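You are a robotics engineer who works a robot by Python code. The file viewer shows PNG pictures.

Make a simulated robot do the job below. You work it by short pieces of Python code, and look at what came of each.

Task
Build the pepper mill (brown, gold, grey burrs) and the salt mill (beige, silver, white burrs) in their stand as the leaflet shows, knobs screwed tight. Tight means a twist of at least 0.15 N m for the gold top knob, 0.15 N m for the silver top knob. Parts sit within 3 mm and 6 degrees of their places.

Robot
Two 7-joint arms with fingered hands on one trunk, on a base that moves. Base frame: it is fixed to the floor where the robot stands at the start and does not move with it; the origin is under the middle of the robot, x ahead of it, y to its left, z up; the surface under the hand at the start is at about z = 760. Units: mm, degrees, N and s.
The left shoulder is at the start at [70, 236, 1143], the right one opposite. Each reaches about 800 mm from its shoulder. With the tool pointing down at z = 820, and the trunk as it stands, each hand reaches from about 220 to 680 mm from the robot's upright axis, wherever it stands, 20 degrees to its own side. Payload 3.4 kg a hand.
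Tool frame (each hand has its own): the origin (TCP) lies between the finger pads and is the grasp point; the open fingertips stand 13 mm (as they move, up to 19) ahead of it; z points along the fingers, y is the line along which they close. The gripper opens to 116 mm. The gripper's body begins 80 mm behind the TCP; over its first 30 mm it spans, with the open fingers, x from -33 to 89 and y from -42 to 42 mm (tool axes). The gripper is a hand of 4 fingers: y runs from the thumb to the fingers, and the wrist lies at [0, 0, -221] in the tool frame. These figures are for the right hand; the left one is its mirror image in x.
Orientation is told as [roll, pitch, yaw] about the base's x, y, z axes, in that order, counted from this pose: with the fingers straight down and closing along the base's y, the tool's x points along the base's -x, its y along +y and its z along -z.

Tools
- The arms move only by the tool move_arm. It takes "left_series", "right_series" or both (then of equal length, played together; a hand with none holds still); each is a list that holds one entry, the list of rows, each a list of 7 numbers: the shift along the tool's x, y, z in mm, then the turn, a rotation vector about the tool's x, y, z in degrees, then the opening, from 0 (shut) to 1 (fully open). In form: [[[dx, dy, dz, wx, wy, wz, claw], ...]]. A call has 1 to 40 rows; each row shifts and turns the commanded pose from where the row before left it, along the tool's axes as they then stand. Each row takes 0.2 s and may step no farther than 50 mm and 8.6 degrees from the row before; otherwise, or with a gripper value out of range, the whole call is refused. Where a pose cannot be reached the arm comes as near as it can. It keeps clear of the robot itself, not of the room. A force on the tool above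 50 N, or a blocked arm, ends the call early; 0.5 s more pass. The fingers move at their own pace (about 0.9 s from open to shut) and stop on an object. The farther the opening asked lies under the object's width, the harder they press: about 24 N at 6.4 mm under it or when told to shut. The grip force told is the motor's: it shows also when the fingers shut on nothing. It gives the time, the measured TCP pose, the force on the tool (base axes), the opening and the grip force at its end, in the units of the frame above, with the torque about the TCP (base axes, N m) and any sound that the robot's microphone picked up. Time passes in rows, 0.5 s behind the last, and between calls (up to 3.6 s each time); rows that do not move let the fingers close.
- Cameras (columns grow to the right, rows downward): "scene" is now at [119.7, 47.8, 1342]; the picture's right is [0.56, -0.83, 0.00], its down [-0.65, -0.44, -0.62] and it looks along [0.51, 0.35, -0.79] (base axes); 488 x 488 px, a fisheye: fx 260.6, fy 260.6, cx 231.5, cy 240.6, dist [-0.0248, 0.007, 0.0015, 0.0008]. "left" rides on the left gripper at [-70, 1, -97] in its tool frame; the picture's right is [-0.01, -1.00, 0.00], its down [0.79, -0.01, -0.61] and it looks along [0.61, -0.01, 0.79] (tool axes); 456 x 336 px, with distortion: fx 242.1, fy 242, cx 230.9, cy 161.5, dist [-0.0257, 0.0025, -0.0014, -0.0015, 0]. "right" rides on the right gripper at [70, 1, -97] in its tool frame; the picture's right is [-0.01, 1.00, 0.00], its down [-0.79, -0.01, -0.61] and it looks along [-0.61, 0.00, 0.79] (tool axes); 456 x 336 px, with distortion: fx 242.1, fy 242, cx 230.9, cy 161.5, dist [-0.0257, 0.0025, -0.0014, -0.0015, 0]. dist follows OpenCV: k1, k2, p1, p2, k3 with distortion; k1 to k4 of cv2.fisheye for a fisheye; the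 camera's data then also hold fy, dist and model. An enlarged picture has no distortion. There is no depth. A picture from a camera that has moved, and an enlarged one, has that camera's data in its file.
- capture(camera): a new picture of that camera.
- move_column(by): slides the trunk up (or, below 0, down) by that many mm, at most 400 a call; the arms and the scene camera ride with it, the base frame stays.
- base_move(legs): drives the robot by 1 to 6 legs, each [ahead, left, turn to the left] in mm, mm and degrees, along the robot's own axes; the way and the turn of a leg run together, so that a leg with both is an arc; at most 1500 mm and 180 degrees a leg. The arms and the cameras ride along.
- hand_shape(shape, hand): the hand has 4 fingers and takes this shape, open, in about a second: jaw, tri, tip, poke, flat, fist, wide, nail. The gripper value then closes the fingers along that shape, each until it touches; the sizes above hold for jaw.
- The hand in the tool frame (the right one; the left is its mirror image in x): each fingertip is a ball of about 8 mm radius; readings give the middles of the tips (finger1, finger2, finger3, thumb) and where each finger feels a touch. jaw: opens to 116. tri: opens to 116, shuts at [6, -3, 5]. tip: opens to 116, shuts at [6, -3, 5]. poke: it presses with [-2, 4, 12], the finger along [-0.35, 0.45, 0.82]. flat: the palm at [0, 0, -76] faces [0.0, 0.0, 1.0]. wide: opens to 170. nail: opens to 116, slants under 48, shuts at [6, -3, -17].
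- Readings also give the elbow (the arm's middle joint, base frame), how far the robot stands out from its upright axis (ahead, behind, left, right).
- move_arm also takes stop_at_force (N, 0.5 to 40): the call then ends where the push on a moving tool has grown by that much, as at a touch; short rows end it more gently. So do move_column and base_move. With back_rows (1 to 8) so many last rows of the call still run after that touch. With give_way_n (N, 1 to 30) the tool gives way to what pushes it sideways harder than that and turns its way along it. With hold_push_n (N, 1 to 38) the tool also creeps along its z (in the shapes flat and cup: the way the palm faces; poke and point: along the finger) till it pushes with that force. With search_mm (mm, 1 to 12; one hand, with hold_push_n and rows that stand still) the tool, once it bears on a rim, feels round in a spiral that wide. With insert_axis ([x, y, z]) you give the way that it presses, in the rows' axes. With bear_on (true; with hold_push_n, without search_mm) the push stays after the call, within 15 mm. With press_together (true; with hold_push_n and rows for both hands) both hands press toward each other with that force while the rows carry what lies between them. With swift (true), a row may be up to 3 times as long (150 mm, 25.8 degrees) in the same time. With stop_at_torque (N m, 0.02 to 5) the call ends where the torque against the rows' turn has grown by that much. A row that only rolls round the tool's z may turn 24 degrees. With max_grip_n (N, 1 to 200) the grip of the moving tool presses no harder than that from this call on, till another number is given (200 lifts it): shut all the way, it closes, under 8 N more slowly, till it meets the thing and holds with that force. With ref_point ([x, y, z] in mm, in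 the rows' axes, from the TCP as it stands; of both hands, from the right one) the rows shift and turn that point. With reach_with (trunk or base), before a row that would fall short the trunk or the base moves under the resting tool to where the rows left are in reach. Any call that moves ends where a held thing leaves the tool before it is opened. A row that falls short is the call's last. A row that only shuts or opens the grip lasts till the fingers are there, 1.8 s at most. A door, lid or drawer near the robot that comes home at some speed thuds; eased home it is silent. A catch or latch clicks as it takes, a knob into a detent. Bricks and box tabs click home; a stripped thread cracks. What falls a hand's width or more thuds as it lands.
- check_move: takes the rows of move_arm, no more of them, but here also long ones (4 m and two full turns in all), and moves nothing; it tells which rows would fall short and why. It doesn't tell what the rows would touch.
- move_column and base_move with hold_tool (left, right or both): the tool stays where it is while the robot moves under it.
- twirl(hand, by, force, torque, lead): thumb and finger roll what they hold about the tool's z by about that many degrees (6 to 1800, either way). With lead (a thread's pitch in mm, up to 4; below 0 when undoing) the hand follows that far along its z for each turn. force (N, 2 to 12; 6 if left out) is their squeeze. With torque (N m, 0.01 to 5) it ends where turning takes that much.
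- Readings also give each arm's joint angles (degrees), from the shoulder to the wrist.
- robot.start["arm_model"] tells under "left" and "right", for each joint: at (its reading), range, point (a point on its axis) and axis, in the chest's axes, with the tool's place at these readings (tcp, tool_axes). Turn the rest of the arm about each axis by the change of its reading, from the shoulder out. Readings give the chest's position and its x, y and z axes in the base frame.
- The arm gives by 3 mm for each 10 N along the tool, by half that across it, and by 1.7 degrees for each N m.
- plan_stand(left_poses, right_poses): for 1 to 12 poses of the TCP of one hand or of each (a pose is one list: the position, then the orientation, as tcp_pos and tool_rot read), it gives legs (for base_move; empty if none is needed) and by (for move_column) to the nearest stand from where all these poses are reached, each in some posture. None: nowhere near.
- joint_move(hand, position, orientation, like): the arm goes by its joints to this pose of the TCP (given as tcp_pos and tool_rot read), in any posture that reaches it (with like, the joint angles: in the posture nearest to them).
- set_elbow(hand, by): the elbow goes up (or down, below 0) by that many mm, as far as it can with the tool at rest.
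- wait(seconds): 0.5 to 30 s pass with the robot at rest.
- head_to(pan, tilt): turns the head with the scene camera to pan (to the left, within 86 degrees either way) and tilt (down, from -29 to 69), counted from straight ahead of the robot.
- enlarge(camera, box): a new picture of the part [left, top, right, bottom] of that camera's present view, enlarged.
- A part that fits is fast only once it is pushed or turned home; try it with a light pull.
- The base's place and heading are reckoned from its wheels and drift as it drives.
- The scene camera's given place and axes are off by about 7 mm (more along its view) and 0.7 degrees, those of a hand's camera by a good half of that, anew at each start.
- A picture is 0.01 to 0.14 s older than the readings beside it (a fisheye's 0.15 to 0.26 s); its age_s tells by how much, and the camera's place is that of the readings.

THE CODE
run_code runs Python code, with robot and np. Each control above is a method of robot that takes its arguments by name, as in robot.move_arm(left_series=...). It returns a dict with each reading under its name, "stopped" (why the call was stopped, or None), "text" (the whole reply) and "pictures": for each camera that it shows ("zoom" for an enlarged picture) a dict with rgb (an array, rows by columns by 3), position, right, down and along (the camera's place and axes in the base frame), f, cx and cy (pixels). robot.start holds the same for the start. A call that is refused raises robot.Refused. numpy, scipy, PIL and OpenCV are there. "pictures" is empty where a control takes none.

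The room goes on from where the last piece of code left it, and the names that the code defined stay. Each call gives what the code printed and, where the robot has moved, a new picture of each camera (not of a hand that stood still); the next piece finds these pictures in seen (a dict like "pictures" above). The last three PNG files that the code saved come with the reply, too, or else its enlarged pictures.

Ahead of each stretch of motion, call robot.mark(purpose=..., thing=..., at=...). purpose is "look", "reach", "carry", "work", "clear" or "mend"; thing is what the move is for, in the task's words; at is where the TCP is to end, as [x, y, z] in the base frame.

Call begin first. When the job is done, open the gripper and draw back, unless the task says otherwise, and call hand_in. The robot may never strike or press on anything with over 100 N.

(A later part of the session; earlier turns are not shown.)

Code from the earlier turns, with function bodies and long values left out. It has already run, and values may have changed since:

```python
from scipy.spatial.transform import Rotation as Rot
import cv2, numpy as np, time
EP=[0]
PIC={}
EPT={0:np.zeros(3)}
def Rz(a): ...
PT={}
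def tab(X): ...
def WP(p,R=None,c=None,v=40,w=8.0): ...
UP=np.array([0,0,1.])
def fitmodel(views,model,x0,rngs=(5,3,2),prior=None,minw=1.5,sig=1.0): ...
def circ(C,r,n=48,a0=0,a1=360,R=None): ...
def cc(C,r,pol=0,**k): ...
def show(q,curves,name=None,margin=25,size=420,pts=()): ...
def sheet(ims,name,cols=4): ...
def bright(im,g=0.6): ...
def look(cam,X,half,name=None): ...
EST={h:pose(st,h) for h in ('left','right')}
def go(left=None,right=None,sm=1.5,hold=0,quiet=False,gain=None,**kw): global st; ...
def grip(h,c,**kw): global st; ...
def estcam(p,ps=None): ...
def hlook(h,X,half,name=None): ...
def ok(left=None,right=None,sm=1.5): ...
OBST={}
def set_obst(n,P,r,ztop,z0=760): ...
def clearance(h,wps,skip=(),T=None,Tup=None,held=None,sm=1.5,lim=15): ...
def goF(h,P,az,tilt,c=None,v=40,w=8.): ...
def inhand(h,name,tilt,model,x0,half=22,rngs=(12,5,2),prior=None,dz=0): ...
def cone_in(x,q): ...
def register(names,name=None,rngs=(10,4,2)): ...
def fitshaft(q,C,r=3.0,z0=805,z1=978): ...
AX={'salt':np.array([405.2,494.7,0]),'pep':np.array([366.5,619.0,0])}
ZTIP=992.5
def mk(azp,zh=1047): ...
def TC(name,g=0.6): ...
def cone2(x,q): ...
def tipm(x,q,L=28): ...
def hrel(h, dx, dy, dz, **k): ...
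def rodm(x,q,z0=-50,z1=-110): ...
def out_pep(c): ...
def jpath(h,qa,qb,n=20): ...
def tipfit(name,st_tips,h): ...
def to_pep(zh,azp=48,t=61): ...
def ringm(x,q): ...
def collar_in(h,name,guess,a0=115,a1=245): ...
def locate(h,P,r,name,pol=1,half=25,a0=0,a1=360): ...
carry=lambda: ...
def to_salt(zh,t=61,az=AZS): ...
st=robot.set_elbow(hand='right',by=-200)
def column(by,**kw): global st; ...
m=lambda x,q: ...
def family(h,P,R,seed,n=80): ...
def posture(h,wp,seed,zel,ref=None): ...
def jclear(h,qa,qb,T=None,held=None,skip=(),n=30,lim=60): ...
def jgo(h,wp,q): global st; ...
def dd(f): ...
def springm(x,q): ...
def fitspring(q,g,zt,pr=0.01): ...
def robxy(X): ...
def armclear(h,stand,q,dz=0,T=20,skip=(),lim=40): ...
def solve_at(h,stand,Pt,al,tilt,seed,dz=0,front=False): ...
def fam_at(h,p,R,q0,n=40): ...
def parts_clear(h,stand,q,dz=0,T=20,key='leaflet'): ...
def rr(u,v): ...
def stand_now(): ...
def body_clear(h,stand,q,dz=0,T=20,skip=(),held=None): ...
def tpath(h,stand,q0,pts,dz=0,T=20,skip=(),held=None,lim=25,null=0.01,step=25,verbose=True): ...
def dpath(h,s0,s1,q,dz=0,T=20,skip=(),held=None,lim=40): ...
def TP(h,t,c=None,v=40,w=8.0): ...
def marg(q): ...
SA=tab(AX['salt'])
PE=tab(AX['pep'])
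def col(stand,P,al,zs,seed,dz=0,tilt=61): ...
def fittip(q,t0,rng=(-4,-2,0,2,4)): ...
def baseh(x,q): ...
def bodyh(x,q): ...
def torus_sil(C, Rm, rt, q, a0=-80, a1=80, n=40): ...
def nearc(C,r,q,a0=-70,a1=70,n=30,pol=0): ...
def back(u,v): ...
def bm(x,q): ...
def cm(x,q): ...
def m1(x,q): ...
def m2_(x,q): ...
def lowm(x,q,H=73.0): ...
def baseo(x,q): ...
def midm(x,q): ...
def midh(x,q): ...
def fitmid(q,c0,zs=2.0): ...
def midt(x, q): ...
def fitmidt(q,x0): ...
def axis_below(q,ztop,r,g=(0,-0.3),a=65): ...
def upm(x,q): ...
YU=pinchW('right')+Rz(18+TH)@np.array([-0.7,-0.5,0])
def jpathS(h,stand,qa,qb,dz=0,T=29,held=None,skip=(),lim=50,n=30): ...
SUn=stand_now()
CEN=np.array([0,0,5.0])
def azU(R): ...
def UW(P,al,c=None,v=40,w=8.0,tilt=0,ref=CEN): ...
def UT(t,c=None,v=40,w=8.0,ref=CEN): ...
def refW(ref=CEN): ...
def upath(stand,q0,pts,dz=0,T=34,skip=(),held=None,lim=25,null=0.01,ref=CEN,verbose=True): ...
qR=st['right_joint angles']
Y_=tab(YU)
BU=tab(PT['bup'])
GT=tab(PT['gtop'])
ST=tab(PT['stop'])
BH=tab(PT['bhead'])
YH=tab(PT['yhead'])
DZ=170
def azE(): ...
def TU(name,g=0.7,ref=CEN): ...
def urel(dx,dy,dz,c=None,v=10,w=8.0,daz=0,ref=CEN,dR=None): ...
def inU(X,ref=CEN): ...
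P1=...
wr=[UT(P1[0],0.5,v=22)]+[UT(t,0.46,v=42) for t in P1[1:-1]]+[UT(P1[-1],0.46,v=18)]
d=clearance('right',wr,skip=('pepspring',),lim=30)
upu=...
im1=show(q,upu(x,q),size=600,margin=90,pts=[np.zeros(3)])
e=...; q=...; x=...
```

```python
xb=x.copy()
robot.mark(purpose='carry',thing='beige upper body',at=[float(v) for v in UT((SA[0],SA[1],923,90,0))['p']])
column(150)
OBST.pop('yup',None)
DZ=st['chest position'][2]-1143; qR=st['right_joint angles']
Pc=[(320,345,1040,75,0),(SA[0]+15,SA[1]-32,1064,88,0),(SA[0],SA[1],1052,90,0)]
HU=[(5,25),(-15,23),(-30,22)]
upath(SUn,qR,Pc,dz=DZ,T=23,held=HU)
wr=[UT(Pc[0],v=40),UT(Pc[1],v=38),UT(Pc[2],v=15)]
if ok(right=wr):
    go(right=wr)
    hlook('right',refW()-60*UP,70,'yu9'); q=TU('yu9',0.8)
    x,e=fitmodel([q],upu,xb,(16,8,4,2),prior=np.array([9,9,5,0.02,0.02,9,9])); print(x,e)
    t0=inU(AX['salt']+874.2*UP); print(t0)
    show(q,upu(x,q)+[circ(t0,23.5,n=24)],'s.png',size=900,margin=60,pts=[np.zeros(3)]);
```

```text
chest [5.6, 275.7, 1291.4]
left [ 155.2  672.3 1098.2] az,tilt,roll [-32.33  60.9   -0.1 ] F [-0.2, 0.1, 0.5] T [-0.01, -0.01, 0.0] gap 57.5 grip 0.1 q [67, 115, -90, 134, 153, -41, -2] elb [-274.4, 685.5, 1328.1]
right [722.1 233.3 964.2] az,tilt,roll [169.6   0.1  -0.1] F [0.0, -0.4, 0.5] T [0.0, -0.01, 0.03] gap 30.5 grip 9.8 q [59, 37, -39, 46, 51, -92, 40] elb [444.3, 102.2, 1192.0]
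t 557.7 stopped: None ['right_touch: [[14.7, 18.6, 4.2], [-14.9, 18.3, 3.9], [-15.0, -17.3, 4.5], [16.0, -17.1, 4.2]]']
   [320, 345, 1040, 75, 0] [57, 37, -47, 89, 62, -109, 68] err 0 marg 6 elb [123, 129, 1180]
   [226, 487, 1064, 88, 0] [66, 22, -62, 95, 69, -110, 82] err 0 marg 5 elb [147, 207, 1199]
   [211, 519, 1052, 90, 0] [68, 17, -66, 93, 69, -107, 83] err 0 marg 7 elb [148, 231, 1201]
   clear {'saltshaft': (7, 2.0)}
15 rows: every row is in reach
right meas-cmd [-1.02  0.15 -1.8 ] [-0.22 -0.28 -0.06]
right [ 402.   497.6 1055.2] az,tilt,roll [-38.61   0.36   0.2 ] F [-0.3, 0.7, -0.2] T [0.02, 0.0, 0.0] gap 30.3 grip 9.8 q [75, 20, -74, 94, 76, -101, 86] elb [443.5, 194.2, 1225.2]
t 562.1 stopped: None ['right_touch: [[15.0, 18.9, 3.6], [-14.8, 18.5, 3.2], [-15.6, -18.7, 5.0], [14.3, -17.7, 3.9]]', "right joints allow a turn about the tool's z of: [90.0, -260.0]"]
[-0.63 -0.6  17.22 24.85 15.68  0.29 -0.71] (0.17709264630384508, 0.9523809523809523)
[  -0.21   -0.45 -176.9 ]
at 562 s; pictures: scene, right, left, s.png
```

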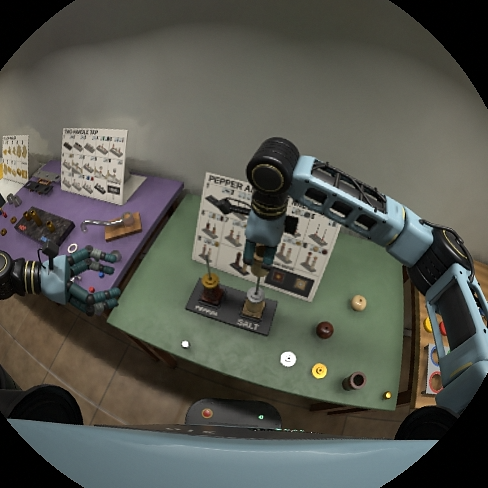

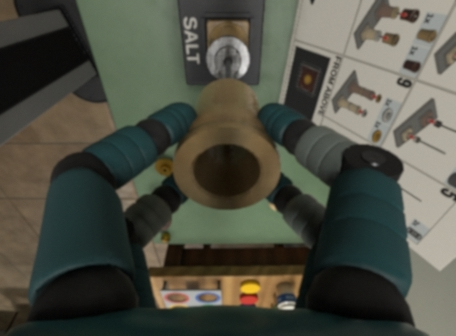

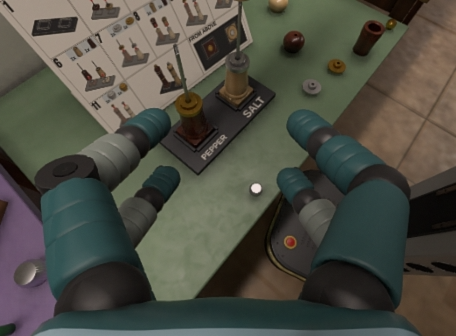

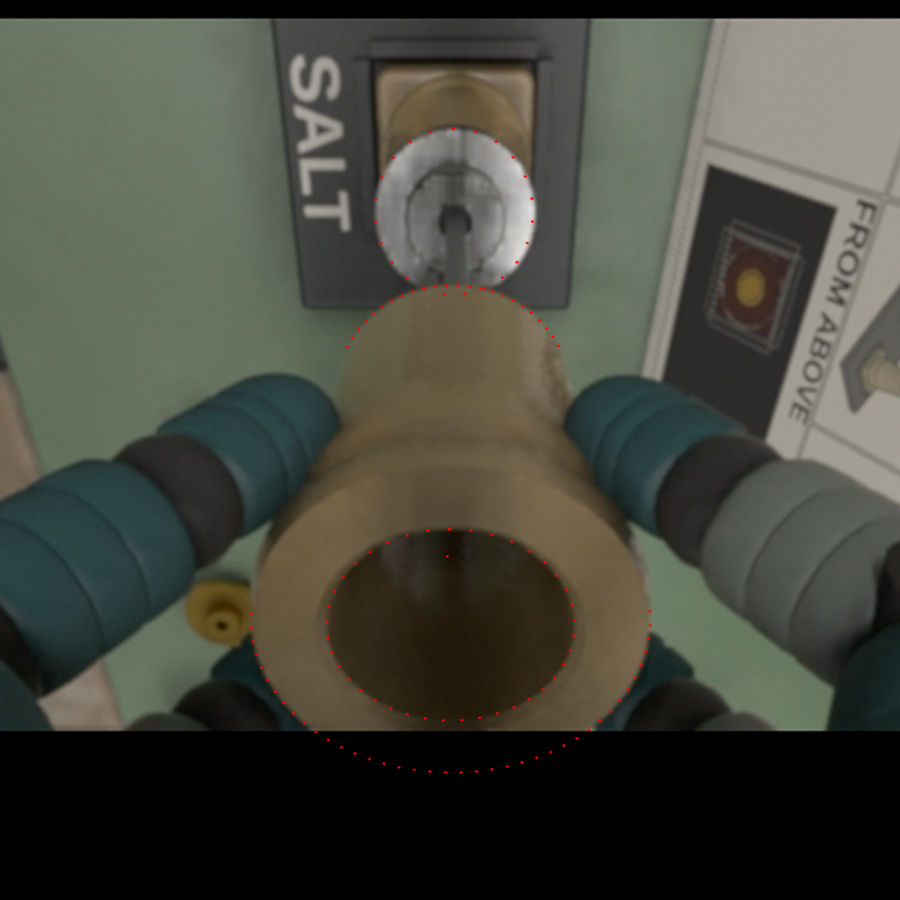

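```python
xb=x.copy()
def ring_below(q,ztop,r,g=(0,-0.5),a=70,pol=0,ref=CEN):
    zt=ztop-refW(ref)[2]; best=None
    for dx in (-2,0,2):
        x,e=fitmodel([q],lambda x,q:[cc(x[:3],r,pol,a0=-a,a1=a,n=40)],[g[0]+dx,g[1],zt],(8,4,2),prior=np.array([9,9,0.3]))
        if best is None or e[1]>best[1][1]: best=(x,e)
    return best
xa,e=ring_below(q,874.2,23.5,a=120); print(xa,e)
d=xa[:2]-xb[5:7]; z=refW()[2]
go(right=[urel(d[0],d[1],-25,v=25),urel(d[0],d[1],955-z,v=32),urel(d[0],d[1],937.5-z,v=16)])
hlook('right',refW()-50*UP,55,'yu10'); q=TU('yu10',0.8)
x,e=fitmodel([q],lambda x,q:[cc([x[0],x[1],xb[2]-66],21.5,0,a0=-70,a1=70,n=30)],xb[5:7],(8,4,2),prior=np.array([9,9.])); print(x,e)
xa,e=ring_below(q,874.2,23.5,a=60); print(xa,e)
show(q,[cc([x[0],x[1],xb[2]-66],21.5,0,a0=-70,a1=70,n=30),cc(xa,23.5,a0=-80,a1=80,n=30)],'s.png',size=800,margin=90);
```

```text
[  -0.37   -0.8  -176.8 ] (0.3537928850441448, 1.0)
right meas-cmd [-0.09 -0.32  0.6 ] [-0.11 -0.14 -0.03]
right [402.7 496.6 943.1] az,tilt,roll [-38.61   0.36   0.2 ] F [0.2, -0.6, -0.2] T [0.0, -0.01, 0.01] gap 30.2 grip 10.0 q [65, 19, -82, 88, 66, -89, 83] elb [429.0, 191.4, 1180.8]
t 564.0 stopped: None ['right_touch: [[15.1, 19.5, 4.1], [-15.1, 17.2, 4.1], [-15.4, -18.3, 4.3], [15.0, -17.2, 3.7]]', "right joints allow a turn about the tool's z of: [120.0, -250.0]"]
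[ 1.2  -1.31] (0.8599659654470033, 0.6333333333333333)
[ -0.19   0.18 -63.42] (0.1723859588177071, 0.925)
at 564 s; pictures: scene, right, s.png
```

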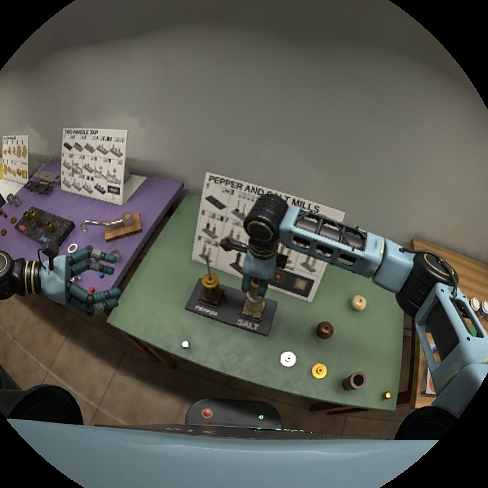

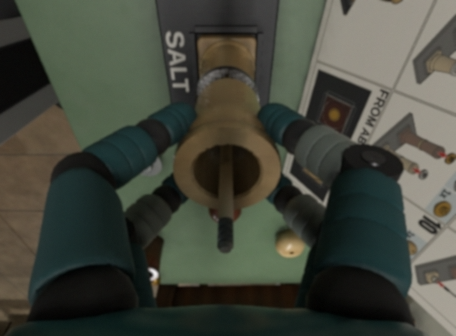

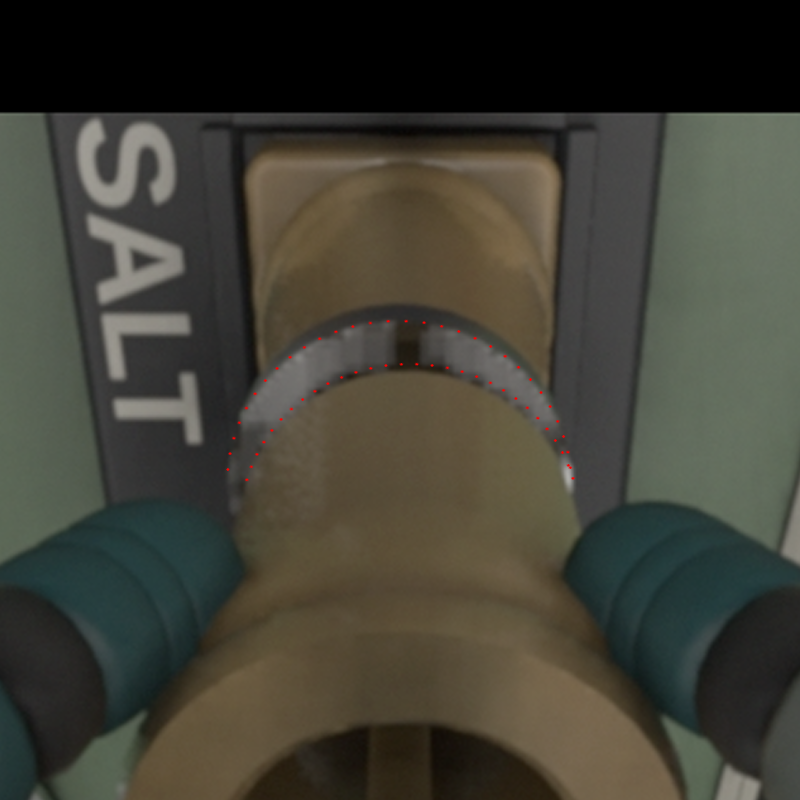

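```python
z=refW()[2]
go(right=[urel(-0.4,0.8,-4,v=8),urel(-0.4,0.8,920-z,v=6)],stop_at_force=3)
print(refW())
hlook('right',refW()-10*UP,55,'yu11'); q=TU('yu11',0.8)
def uptop(x,q): return [cc(x[:3],24.85,0,a0=80,a1=165,n=20),cc(x[:3],24.85,0,a0=195,a1=280,n=20),cc(np.array(x[:3])-1.3*UP,15.68,0,a0=-160,a1=160,n=40)]
x,e=fitmodel([q],uptop,xb[:3],(16,8,4,2),prior=np.array([9,9,5])); print(x,e,'top z',x[2]+refW()[2])
zl=look('left',AX['salt']+880*UP,45,'yu12'); zl=dict(zl); zl['rgb']=bright(zl['rgb'],0.7)
sheet([show(q,uptop(x,q),size=650,margin=100),show(zl,[circ(AX['salt']+866.2*UP,23.5,n=24),circ(AX['salt']+874.2*UP,21.5,n=24)],size=650,margin=80)],'s.png',2)
```

```text
right meas-cmd [1.67 0.28 0.  ] [-0.11 -0.01 -0.02]
right [403.8 496.5 928.7] az,tilt,roll [-53.86   0.32   0.1 ] F [-0.2, 0.4, 0.1] T [0.03, 0.02, 0.0] gap 30.3 grip 10.2 q [64, 19, -83, 87, 65, -87, 82] elb [427.3, 192.3, 1178.2]
t 565.6 stopped: stopped in row 5 (right hand): the force on the tool changed by as much as was asked; the commanded pose now lies on the row's line, as far along as the tool got ['right_touch: [[15.0, 18.6, 4.3], [-15.4, 18.6, 4.1], [-15.0, -18.1, 3.9], [14.9, -17.3, 4.1]]', "right joints allow a turn about the tool's z of: [120.0, -250.0]", "stopped in row 5 (right hand): the force on the tool changed by as much as was asked; the commanded pose now lies on the row's line, as far along as the tool got"]
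[404.73 493.53 923.7 ]
[-0.73 -0.63 17.29] (0.2018478066304584, 0.9875) top z 940.9895542441935
at 566 s; pictures: scene, right, s.png
```

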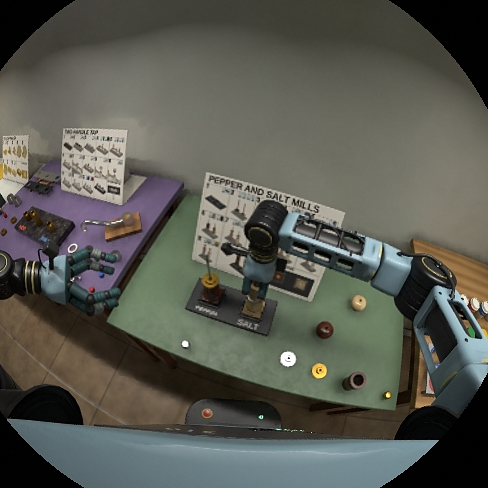

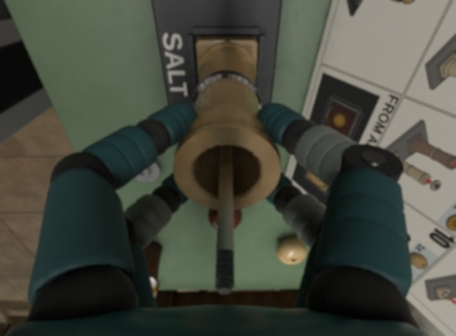

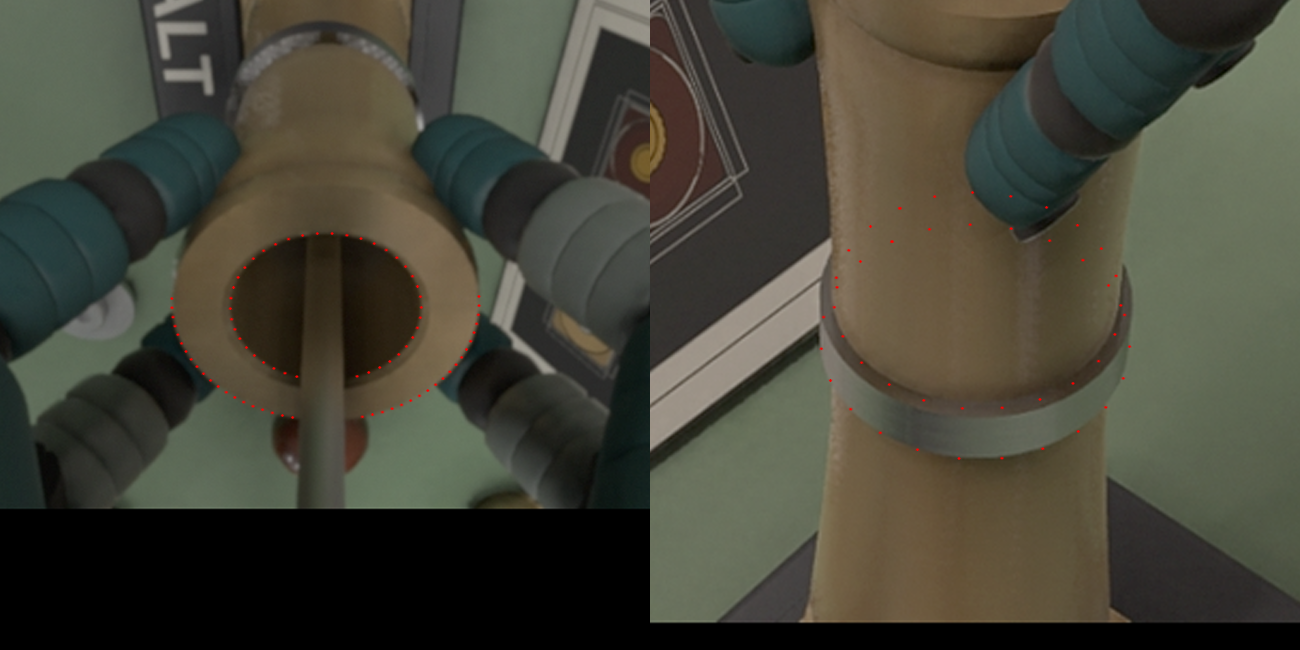

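```python
tipW=refW(); tipW[2]=ZTIP-7
hlook('right',tipW,14,'thread'); qt=TU('thread',0.6)
zt=ZTIP-refW()[2]
show(qt,[np.array([[3,-0.5,zt-k] for k in range(0,20,2)])],'s2.png',size=700,margin=90)
robot.mark(purpose='clear',thing='beige upper body',at=[float(v) for v in UT((SA[0],SA[1],1010,90,0))['p']])
grip('right',0.44)
set_obst('saltup',AX['salt'],25.5,941,874)
s_=tab(refW()); qR=st['right_joint angles']
P1=[(s_[0],s_[1],990,90,0),(s_[0]-6,s_[1]-25,1015,89,0),(165,370,965,85,0),(BU[0]+10,BU[1]+18,868,80,0),(BU[0],BU[1],848,80,0)]
upath(SUn,qR,P1+[(BU[0],BU[1],810,80)],dz=DZ,T=34)
wr=[UT(P1[0],0.44,v=30),UT(P1[1],0.44,v=30),UT(P1[2],0.46,v=42),UT(P1[3],0.46,v=42),UT(P1[4],0.46,v=18)]
d=clearance('right',wr,lim=30)
if ok(right=wr) and d>1.5:
    robot.mark(purpose='reach',thing='brown upper body',at=[float(v) for v in UT((BU[0],BU[1],810,80,0))['p']])
    go(right=wr)
    hlook('right',PT['bup']-20*UP,50,'bu1'); q=TU('bu1',0.6)
    c0=inU(PT['bup']); print(c0)
    x,e=fitmodel([q],upu,[c0[0],c0[1],c0[2],24.85,15.68,c0[0],c0[1]],(25,12,4,2),prior=np.array([9,9,5,0.02,0.02,9,9])); print(x,e)
    show(q,upu(x,q),'s.png',size=700,margin=90,pts=[np.zeros(3)]);
```

```text
right [403.7 496.3 928.8] az,tilt,roll [-38.61   0.36   0.2 ] F [-0.6, -0.5, -0.3] T [0.01, -0.02, -0.03] gap 51.7 grip 0.2 q [64, 19, -83, 87, 65, -87, 82] elb [425.7, 192.5, 1178.8]
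t 566.8 stopped: None ["right joints allow a turn about the tool's z of: [120.0, -250.0]"]
[[18.7, 32.9, 4.0], [-19.4, 34.4, 4.8], [-19.3, -33.8, 4.1], [18.2, -34.3, 3.7]]
   [210, 518, 990, 90, 0] [70, 20, -80, 91, 72, -94, 84] err 0 marg 21 elb [150, 219, 1206]
   [204, 493, 1015, 89, 0] [72, 25, -78, 98, 75, -96, 86] err 0 marg 19 elb [152, 193, 1217]
   [165, 370, 965, 85, 0] [65, 52, -83, 122, 71, -87, 89] err 0 marg 20 elb [108, 72, 1215]
   [73, 198, 868, 80, 0] [46, 88, -95, 136, 50, -60, 84] err 0 marg 8 elb [-18, -38, 1264]
   [63, 180, 848, 80, 0] [43, 89, -96, 134, 46, -55, 84] err 0 marg 9 elb [-24, -41, 1266]
   [63, 180, 810, 80, 0] [39, 84, -98, 127, 42, -51, 86] err 0 marg 14 elb [-10, -32, 1243]
   clear {'bup': (7, 5.0), 'saltshaft': (20, 0.5), 'saltup': (3, -0.8)}
right clearance {'saltup': (3.9, 1.25), 'saltshaft': (10.7, 0.0), 'bup': (18.8, 15.0)} of 15
15 rows: every row is in reach
right meas-cmd [ 0.51  1.04 -1.7 ] [ 0.04 -0.3   0.04]
right [366.3 131.2 851.3] az,tilt,roll [7.8 0.3 0.3] F [0.0, 0.0, -0.3] T [-0.03, 0.02, -0.03] gap 52.3 grip 0.0 q [35, 89, -90, 134, 45, -54, 85] elb [352.3, -108.1, 1269.4]
t 570.7 stopped: None ["right joints allow a turn about the tool's z of: [80.0, -250.0]"]
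[ -0.48   0.34 -21.79]
[ -2.26   0.16 -21.4   24.85  15.84  -1.43   0.34] (0.16461360230672023, 0.9326923076923077)
at 571 s; pictures: scene, right, s2.png, s.png
```

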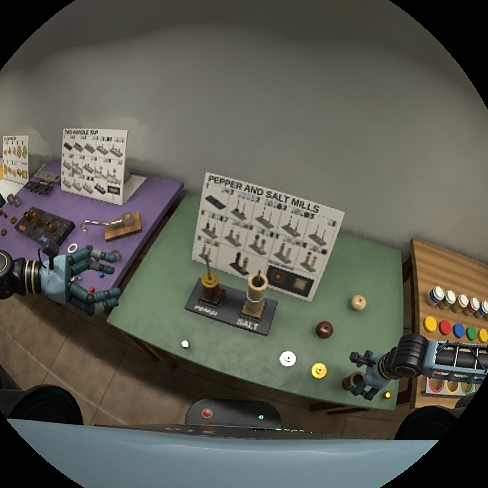

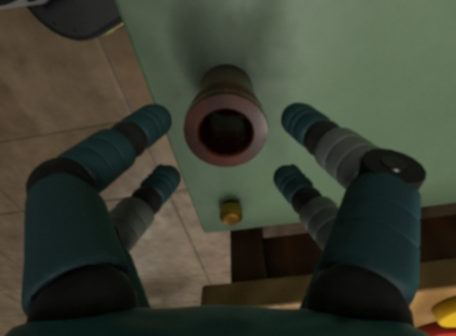

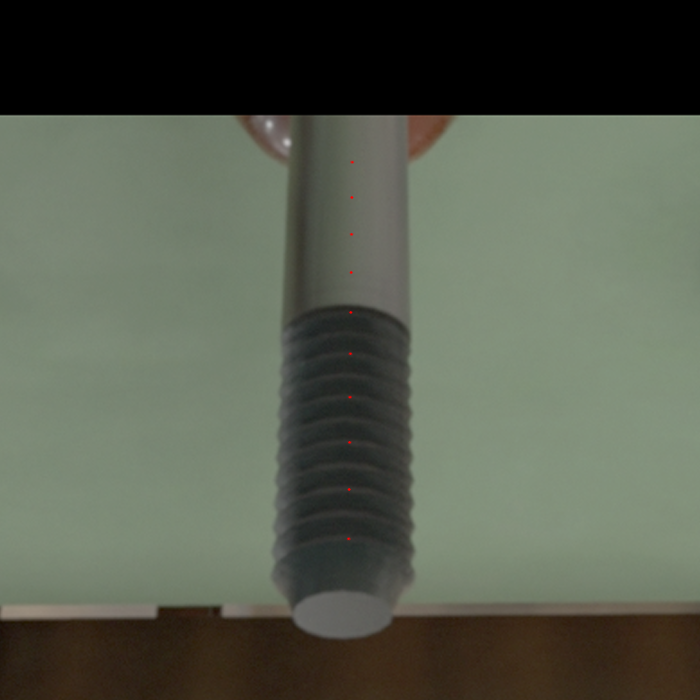

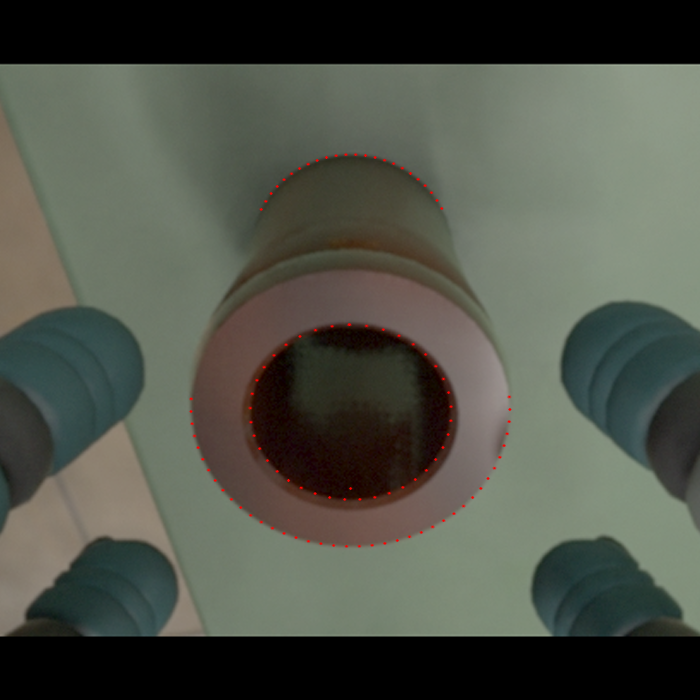

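```python
go(right=[urel(-1.6,0.4,-20,v=22),urel(-1.6,0.4,-36.5,v=14)])
hlook('right',refW()-10*UP,50,'bu2'); q=TU('bu2',0.6)
x,e=fitmodel([q],upu,[-0.4,-0.3,15,24.85,15.8,0,0],(25,12,4,2),prior=np.array([9,9,5,0.02,0.02,9,9])); print(x,e)
im1=show(q,upu(x,q),size=600,margin=90,pts=[np.zeros(3)])
qR=st['right_joint angles']; b_=tab(refW())
Pc=[(b_[0]+4,b_[1]+6,850,80,0),(125,380,1000,88,0),(150,520,1062,96,0),(PE[0]-15,PE[1]-25,1064,100,0),(PE[0],PE[1],1052,100,0)]
upath(SUn,qR,Pc+[(PE[0],PE[1],923,100,0)],dz=DZ,T=23,held=HU,skip=('bup',))
wr=[UT(Pc[0],v=20),UT(Pc[1],v=40),UT(Pc[2],v=40),UT(Pc[3],v=35),UT(Pc[4],v=15)]
good=ok(right=wr)
if e[1]>0.7 and np.abs(x[:2]).max()<2.2 and good:
    grip('right',0.12,max_grip_n=10)
    hlook('right',refW()-10*UP,50,'bu3'); q=TU('bu3',0.6)
    x,e=fitmodel([q],upu,x,(16,8,4,2),prior=np.array([9,9,5,0.02,0.02,9,9])); print(x,e)
sheet([im1,show(q,upu(x,q),size=600,margin=90,pts=[np.zeros(3)])],'s.png',2)
```

```text
right meas-cmd [-1.67 -1.64 -1.15] [ 0.02 -0.15  0.02]
right [364.2 127.4 814.5] az,tilt,roll [7.8 0.3 0.3] F [-0.4, 0.4, -0.3] T [0.0, 0.04, -0.03] gap 52.3 grip 0.1 q [33, 84, -92, 127, 41, -51, 86] elb [357.9, -97.4, 1245.1]
t 571.9 stopped: None ["right joints allow a turn about the tool's z of: [80.0, -260.0]"]
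[ 0.33 -0.13 16.4  24.85 15.8   1.12 -0.07] (0.17618873049591025, 0.9423076923076923)
   [66, 185, 850, 80, 0] [35, 89, -88, 134, 47, -56, 84] err 0 marg 10 elb [-22, -40, 1263]
   [125, 380, 1000, 88, 0] [59, 50, -73, 131, 71, -97, 93] err 0 marg 5 elb [105, 77, 1198]
   [150, 520, 1062, 96, 0] [76, 20, -77, 104, 79, -101, 91] err 0 marg 14 elb [157, 220, 1234]
   [195, 624, 1064, 100, 0] [83, -2, -81, 69, 80, -96, 75] err 0 marg 15 elb [140, 325, 1264]
   [210, 649, 1052, 100, 0] [84, -9, -83, 55, 80, -93, 69] err 0 marg 14 elb [125, 357, 1266]
   [210, 649, 923, 100, 0] [72, -13, -91, 44, 75, -80, 64] err 0 marg 10 elb [103, 370, 1210]
   clear {'pepshaft': (-25, 4.6), 'peplow': (5, 5.0), 'pepmid': (-3, 5.0), 'table': (11, -0.7)}
20 rows: every row is in reach
right [364.3 127.2 814.4] az,tilt,roll [7.8 0.3 0.3] F [-0.2, 1.0, 0.4] T [0.01, 0.0, 0.01] gap 31.7 grip 10.3 q [33, 84, -92, 127, 41, -51, 86] elb [357.9, -97.4, 1245.1]
t 572.9 stopped: None ['right_touch: [[15.4, 17.1, 4.1], [-15.2, 19.5, 4.4], [-14.6, -18.3, 4.4], [15.0, -17.6, 3.9]]', "right joints allow a turn about the tool's z of: [80.0, -260.0]"]
[[19.2, 21.9, 4.1], [-18.9, 23.6, 4.2], [-19.5, -22.4, 3.6], [19.3, -21.3, 4.0]]
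[-1.93 -0.52 17.09 24.85 15.8   0.11 -0.78] (0.2695915645520237, 0.9423076923076923)
at 573 s; pictures: scene, right, s.png
```

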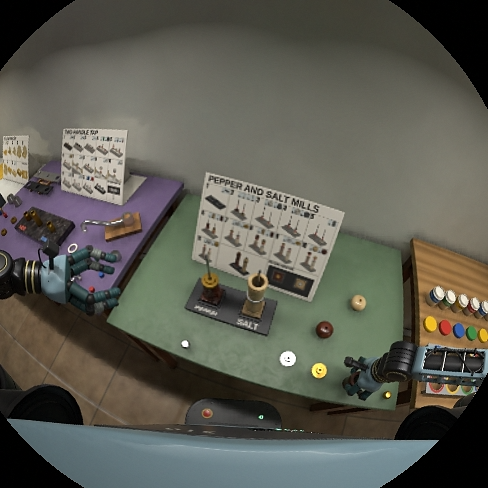

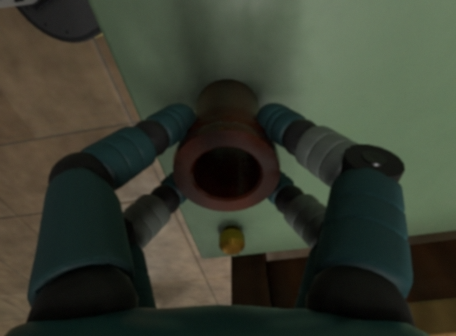

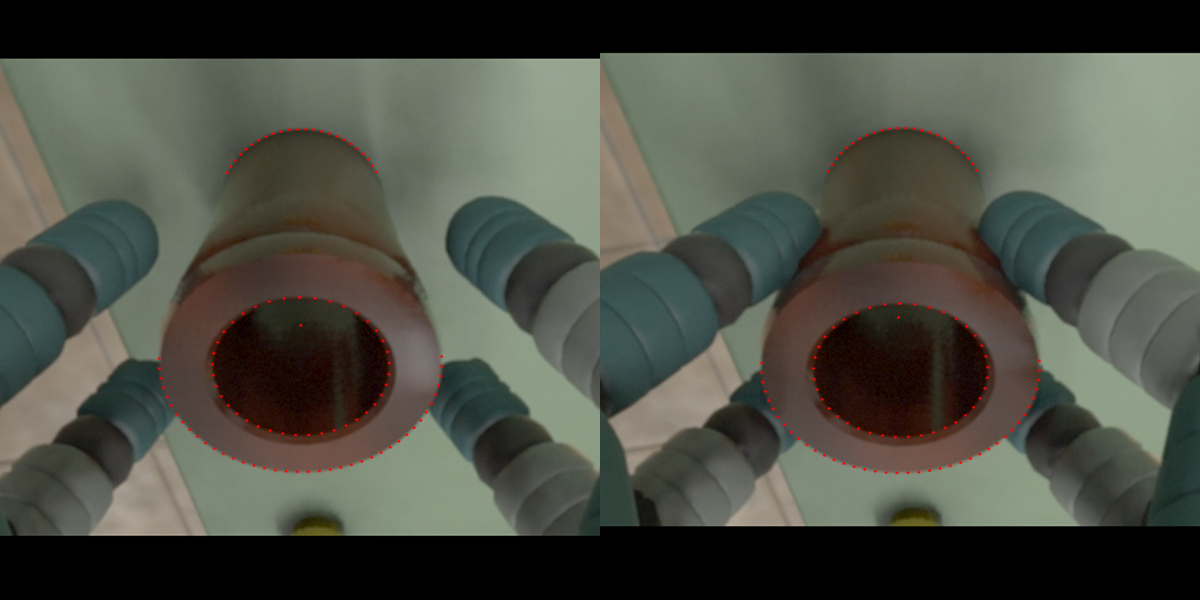

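```python
xb=x.copy()
robot.mark(purpose='carry',thing='brown upper body',at=[float(v) for v in UT((PE[0],PE[1],923,100,0))['p']])
OBST.pop('bup',None)
go(right=[UT(Pc[0],v=20),UT(Pc[1],v=40),UT(Pc[2],v=40),UT(Pc[3],v=35),UT((PE[0],PE[1],1054,100,0),v=15)])
hlook('right',refW()-55*UP,85,'bu4'); q=TU('bu4',0.6)
x,e=fitmodel([q],upu,xb,(16,8,4,2),prior=np.array([9,9,5,0.02,0.02,9,9])); print(x,e); xb=x
t0=inU(AX['pep']+874.2*UP); print(t0)
xa,e=ring_below(q,874.5,23.5,g=t0[:2],a=120); print(xa,e)
show(q,upu(x,q)+[cc(xa,23.5,n=24)],'s.png',size=800,margin=40,pts=[np.zeros(3)]);
```

```text
right meas-cmd [-0.47  0.78  1.3 ] [0.13 0.18 0.04]
right [ 362.5  622.1 1060.3] az,tilt,roll [144.37   0.22  -0.1 ] F [0.4, -1.0, -0.3] T [0.0, 0.01, 0.01] gap 31.7 grip 10.3 q [81, -9, -79, 58, 76, -96, 70] elb [375.1, 312.5, 1261.5]
t 577.7 stopped: None ['right_touch: [[14.4, 17.8, 4.0], [-15.7, 18.9, 4.2], [-14.7, -17.7, 4.2], [15.7, -17.8, 3.3]]', "right joints allow a turn about the tool's z of: [100.0, -240.0]"]
[-1.72 -0.67 17.23 24.85 15.8   0.35 -0.08] (0.32122971374407205, 0.9038461538461539)
[  -0.46   -0.03 -180.45]
[  -0.89   -2.64 -180.13] (0.23521507470921202, 0.875)
at 578 s; pictures: scene, right, s.png
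```

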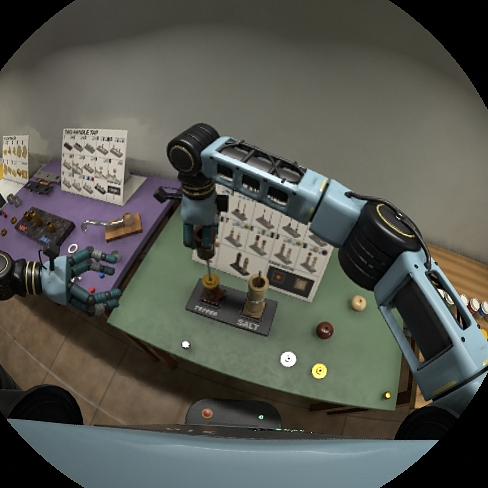

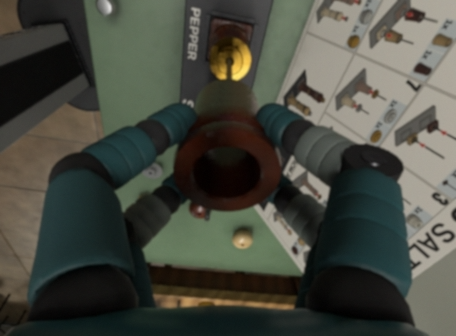

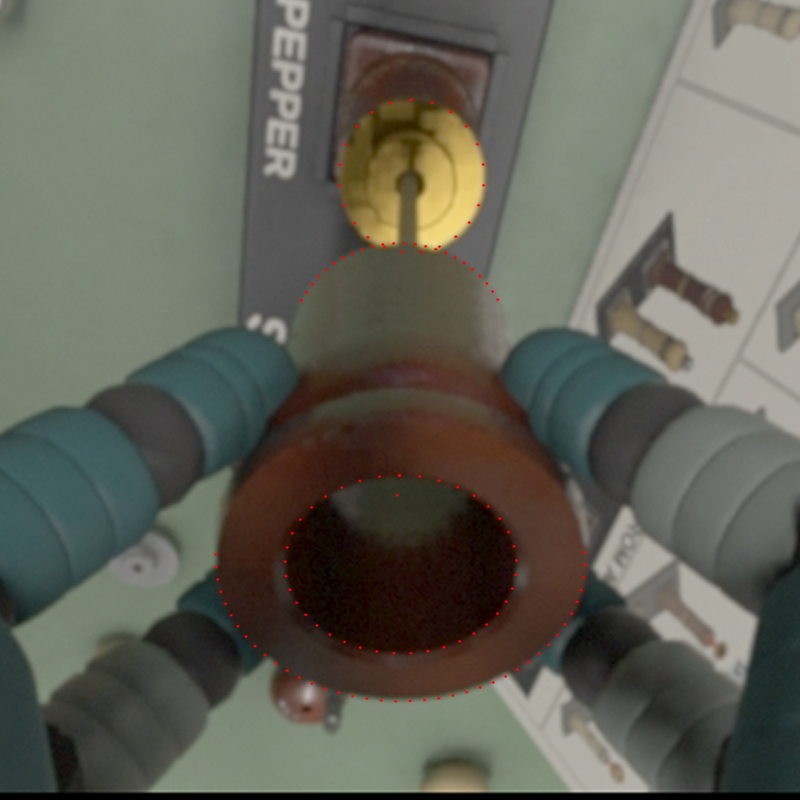

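```python
z=refW()[2]; dR=Rot.from_rotvec(np.radians([0,1.1,0])).as_matrix()
go(right=[urel(-0.2,-2.0,-25,v=25,dR=dR),urel(-0.2,-2.0,955-z,v=32,dR=dR),urel(-0.2,-2.0,938-z,v=16,dR=dR)])
hlook('right',refW()-30*UP,62,'bu5'); q=TU('bu5',0.6)
x,e=fitmodel([q],upu,[-1.4,-0.6,17.2,24.85,15.8,-0.6,-0.5],(8,4,2),prior=np.array([9,9,5,0.02,0.02,2,2])); print(x,e)
xa,e=ring_below(q,874.5,23.5,g=(-0.6,-0.5),a=60); print(xa,e)
show(q,upu(x,q)+[cc(xa,23.5,a0=-80,a1=80,n=30)],'s.png',size=1000,margin=30);
```

```text
right meas-cmd [1.55 0.35 1.  ] [0.07 0.09 0.12]
right [366.1 622.9 944. ] az,tilt,roll [-68.44   0.91  -0.1 ] F [-0.2, 0.6, -0.4] T [0.04, 0.02, -0.02] gap 32.0 grip 10.0 q [72, -12, -87, 47, 72, -84, 65] elb [353.7, 322.0, 1211.3]
t 580.4 stopped: None ['right_touch: [[14.7, 17.4, 3.9], [-15.2, 19.3, 3.0], [-15.2, -17.9, 3.2], [14.8, -17.3, 3.3]]', "right joints allow a turn about the tool's z of: [110.0, -230.0]"]
[-0.63 -0.51 18.39 24.85 15.8  -0.23 -0.4 ] (0.254819077760379, 0.8932038834951457)
[ -0.36   1.63 -63.77] (0.25394059145684955, 0.9)
at 580 s; pictures: scene, right, s.png
```

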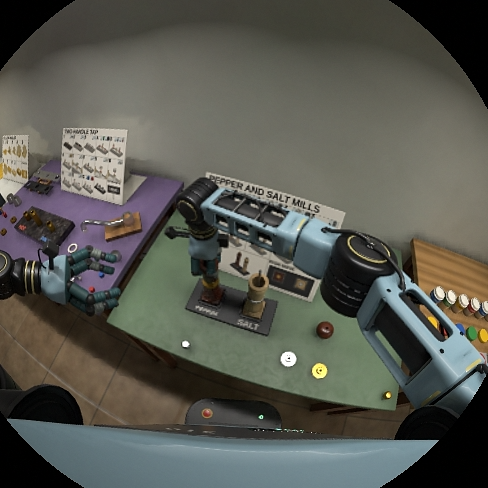

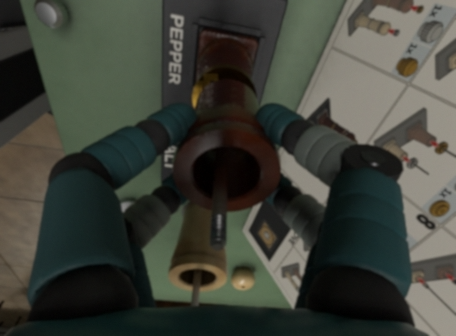

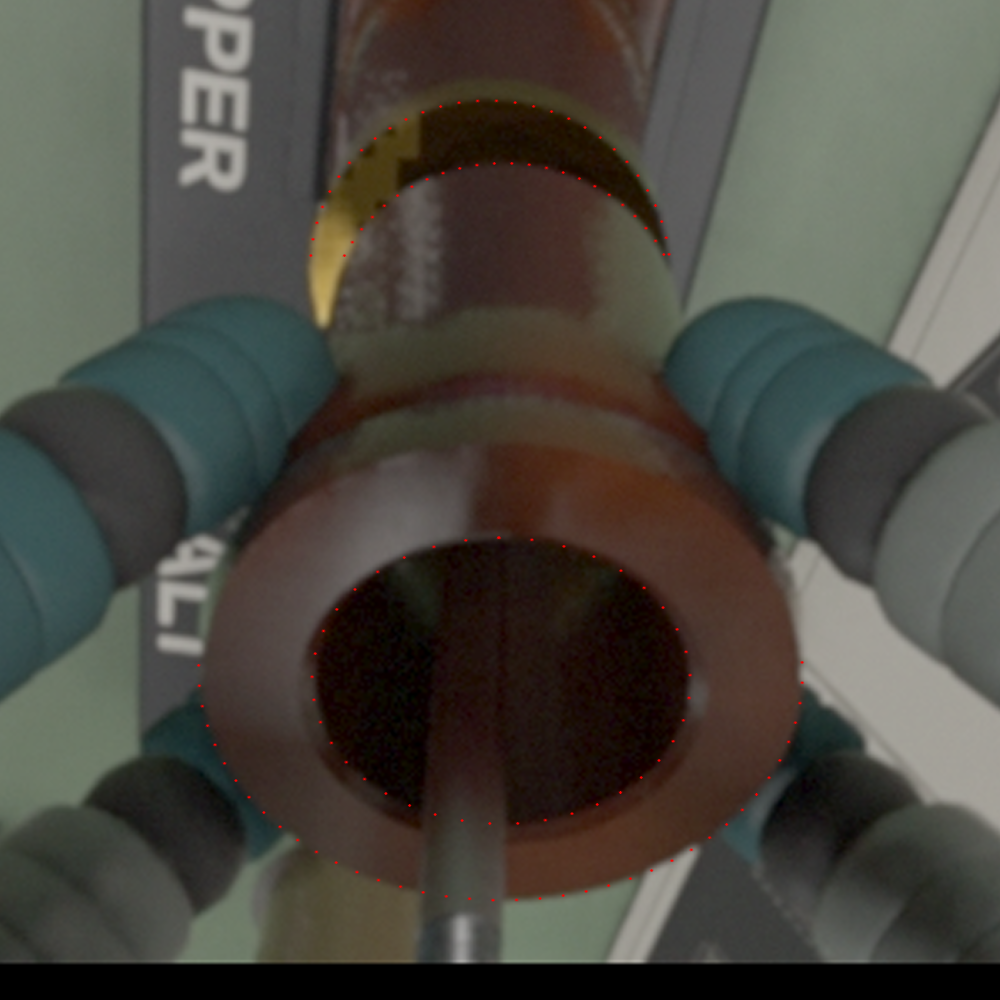

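```python
xb=x.copy(); d=xa[:2]-xb[5:7]
go(right=[urel(d[0],d[1]-0.2,-5.5,v=8)])
hlook('right',refW()-45*UP,45,'bu6'); q=TU('bu6',0.6)
xa,e=ring_below(q,874.5,23.5,g=(-0.3,-0.4),a=60); print(xa,e)
d=xa[:2]-xb[5:7]; print(d)
if np.abs(d).max()<1.8:
    z=refW()[2]
    go(right=[urel(d[0]*0.7,d[1]*0.7,-2,v=6),urel(d[0]*0.7,d[1]*0.7,919.5-z,v=6)],stop_at_force=3)
    print(refW())
    hlook('right',refW()-10*UP,55,'bu7'); q=TU('bu7',0.6)
    x,e=fitmodel([q],uptop,xb[:3],(16,8,4,2),prior=np.array([9,9,5])); print(x,e,'top z',x[2]+refW()[2])
    zl=look('left',AX['pep']+880*UP,45,'bu8'); zl=dict(zl); zl['rgb']=bright(zl['rgb'],0.6)
    sheet([show(q,uptop(x,q),size=650,margin=100),show(zl,[circ(AX['pep']+866.2*UP,23.5,n=24),circ(AX['pep']+874.2*UP,21.5,n=24)],size=650,margin=80)],'s.png',2)
```

```text
right meas-cmd [ 1.92 -0.07 -0.05] [0.05 0.07 0.09]
right [365.3 621.6 937.7] az,tilt,roll [-68.44   0.91  -0.1 ] F [-0.8, -0.3, -0.9] T [0.03, -0.05, -0.02] gap 32.1 grip 10.5 q [71, -12, -87, 47, 72, -83, 65] elb [352.5, 320.6, 1209.8]
t 581.8 stopped: None ['right_touch: [[14.5, 18.3, 4.3], [-15.0, 17.9, 2.8], [-15.0, -18.3, 3.0], [15.3, -17.6, 2.9]]', "right joints allow a turn about the tool's z of: [110.0, -230.0]"]
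[ -0.01   0.02 -58.3 ] (0.18596119526350618, 0.9)
[0.23 0.42]
right meas-cmd [ 1.78 -0.56 -0.  ] [0.13 0.1  0.07]
right [365.3 621.1 926.8] az,tilt,roll [-69.23   0.81  -0.1 ] F [-0.1, 0.1, 0.6] T [-0.01, 0.01, -0.04] gap 32.0 grip 9.8 q [70, -13, -88, 46, 71, -82, 65] elb [349.4, 321.7, 1202.2]
t 583.3 stopped: stopped in row 4 (right hand): the force on the tool changed by as much as was asked; the commanded pose now lies on the row's line, as far along as the tool got ['right_touch: [[15.7, 18.8, 3.2], [-15.2, 18.8, 2.7], [-15.2, -17.5, 3.2], [14.8, -17.9, 2.6]]', "right joints allow a turn about the tool's z of: [110.0, -230.0]", "stopped in row 4 (right hand): the force on the tool changed by as much as was asked; the commanded pose now lies on the row's line, as far along as the tool got"]
[367.53 619.11 921.8 ]
[-0.74 -0.45 18.44] (0.2857256583386369, 0.9125) top z 940.2442396408441
at 583 s; pictures: scene, right, s.png
```

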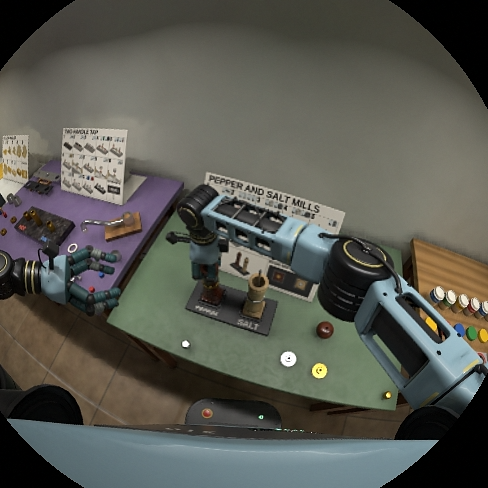

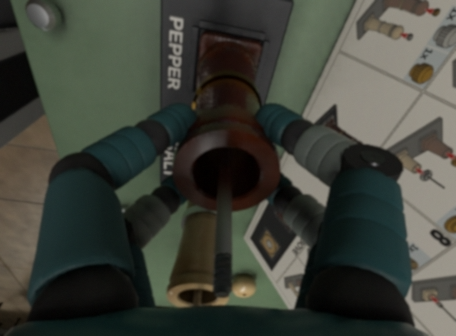

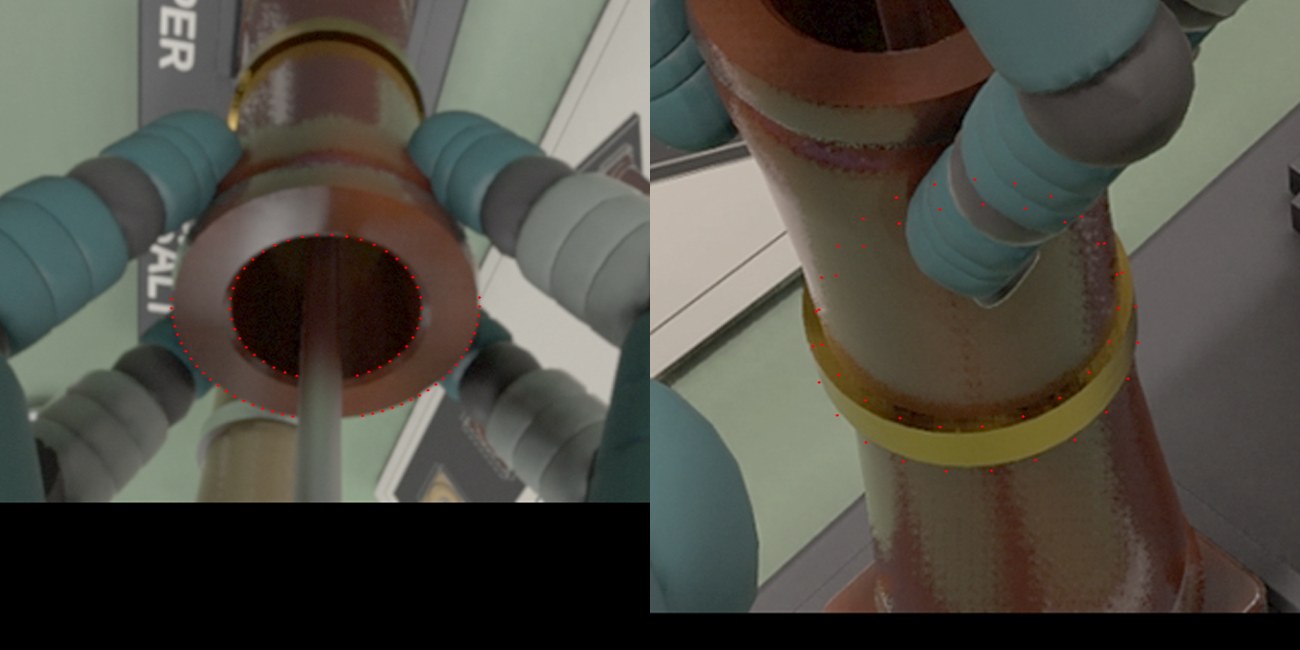

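```python
robot.mark(purpose='clear',thing='brown upper body',at=[float(v) for v in UT((PE[0],PE[1],1010,100,0))['p']])
grip('right',0.44)
set_obst('pepup',AX['pep'],25.5,941,874)
ims=[]
for n,g in (('stop',0.8),('gtop',0.6),('bhead',0.55),('yhead',0.8)):
    z=look('left',PT[n]-10*UP,34,n+'_l'); z=dict(z); z['rgb']=bright(z['rgb'],g)
    ims.append(show(z,[circ(PT[n],3.7,n=6),circ(np.r_[PT[n][:2],759.5],22,n=6)],size=400,margin=70))
for n,g in (('stop',1.0),('gtop',0.7),('bhead',0.55),('yhead',0.8)):
    z=look('scene',PT[n]-10*UP,34,n+'_s'); z=dict(z); z['rgb']=bright(z['rgb'],g)
    ims.append(show(z,[circ(PT[n],3.7,n=6),circ(np.r_[PT[n][:2],759.5],22,n=6)],size=400,margin=50))
sheet(ims,'s.png',4)
print([k for k in PIC])
```

```text
right [365.3 620.8 926.7] az,tilt,roll [-68.44   0.91  -0.1 ] F [0.7, -0.3, 0.0] T [-0.01, 0.0, -0.03] gap 51.7 grip 0.0 q [70, -13, -88, 46, 71, -82, 64] elb [349.4, 321.7, 1202.2]
t 584.5 stopped: None ["right joints allow a turn about the tool's z of: [110.0, -230.0]"]
[[18.8, 33.4, 4.0], [-18.8, 34.3, 5.6], [-19.0, -32.9, 3.7], [18.5, -34.3, 4.0]]
['s0', 'l0', 'r0', 's1', 'r1', 'r2', 's2', 'r3', 'r4', 'r5', 'r6', 'r7', 'r8', 'r9', 'r10', 'r11', 's3', 'r12', 'l1', 'r13', 's4', 'r14', 'r15', 'r16', 's5', 'r17', 'r18', 'r19', 's6', 'r20', 'r21', 's7', 's8', 'l2', 'r22', 'r23', 'r24', 'r25', 'r26', 'r27', 'r28', 's9', 'r29', 'r30', 'r31', 'r32', 'r33', 'r34', 'l3', 'l4', 'r35', 'l5', 'l6', 'l7', 'l8', 'l9', 'r36', 'r37', 'r38', 'r39', 'r40', 'r41', 'r42', 'r43', 'r44', 'r45', 'r46', 'sp1a', 'sp2a', 'gma', 'sp1b', 'sp1c', 'sp1d', 'sp1e', 'sp1f', 'sp1g', 'sp1h', 'sp1i', 'sp1j', 'sp1k', 'sp1l', 'basepic', 'basel', 'beh1', 'sp2b', 'sp2c', 'sp2d', 'sp2e', 'sp2f', 'sp2g', 'sp2h', 'sp2i', 'blow_s', 'ylow_s', 'bl1', 'bl2', 'bl3', 'bl4', 'bl5', 'bl6',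 'bl7', 'bl8', 'bl9', 'bl10', 'bl11', 'bl12', 'bl13', 'yl2', 'bl14', 'yl3', 'yl4', 'yl5', 'yl6', 'yl7', 'yl8', 'sm_l', 'sm_s', 'sm1', 'sm2', 'sm3', 'sm4', 'sm5', 'sm6', 'sm7', 'sm8', 'sm9', 'yu1', 'bup_s', 'gapv', 'yu2', 'yu3', 'yu4', 'yu5', 'gm1', 'gm2', 'gm3', 'gm4', 'gm5', 'gm6', 'gm7', 'gm8', 'gm9', 'gm10', 'yu6', 'yu7', 'yu8', 'yu9', 'yu10', 'yu11', 'yu12', 'thread', 'bu1', 'bu2', 'bu3', 'bu4', 'bu5', 'bu6', 'bu7', 'bu8', 'stop_l', 'gtop_l', 'bhead_l', 'yhead_l', 'stop_s', 'gtop_s', 'bhead_s', 'yhead_s']
at 585 s; pictures: scene, right, s.png
```

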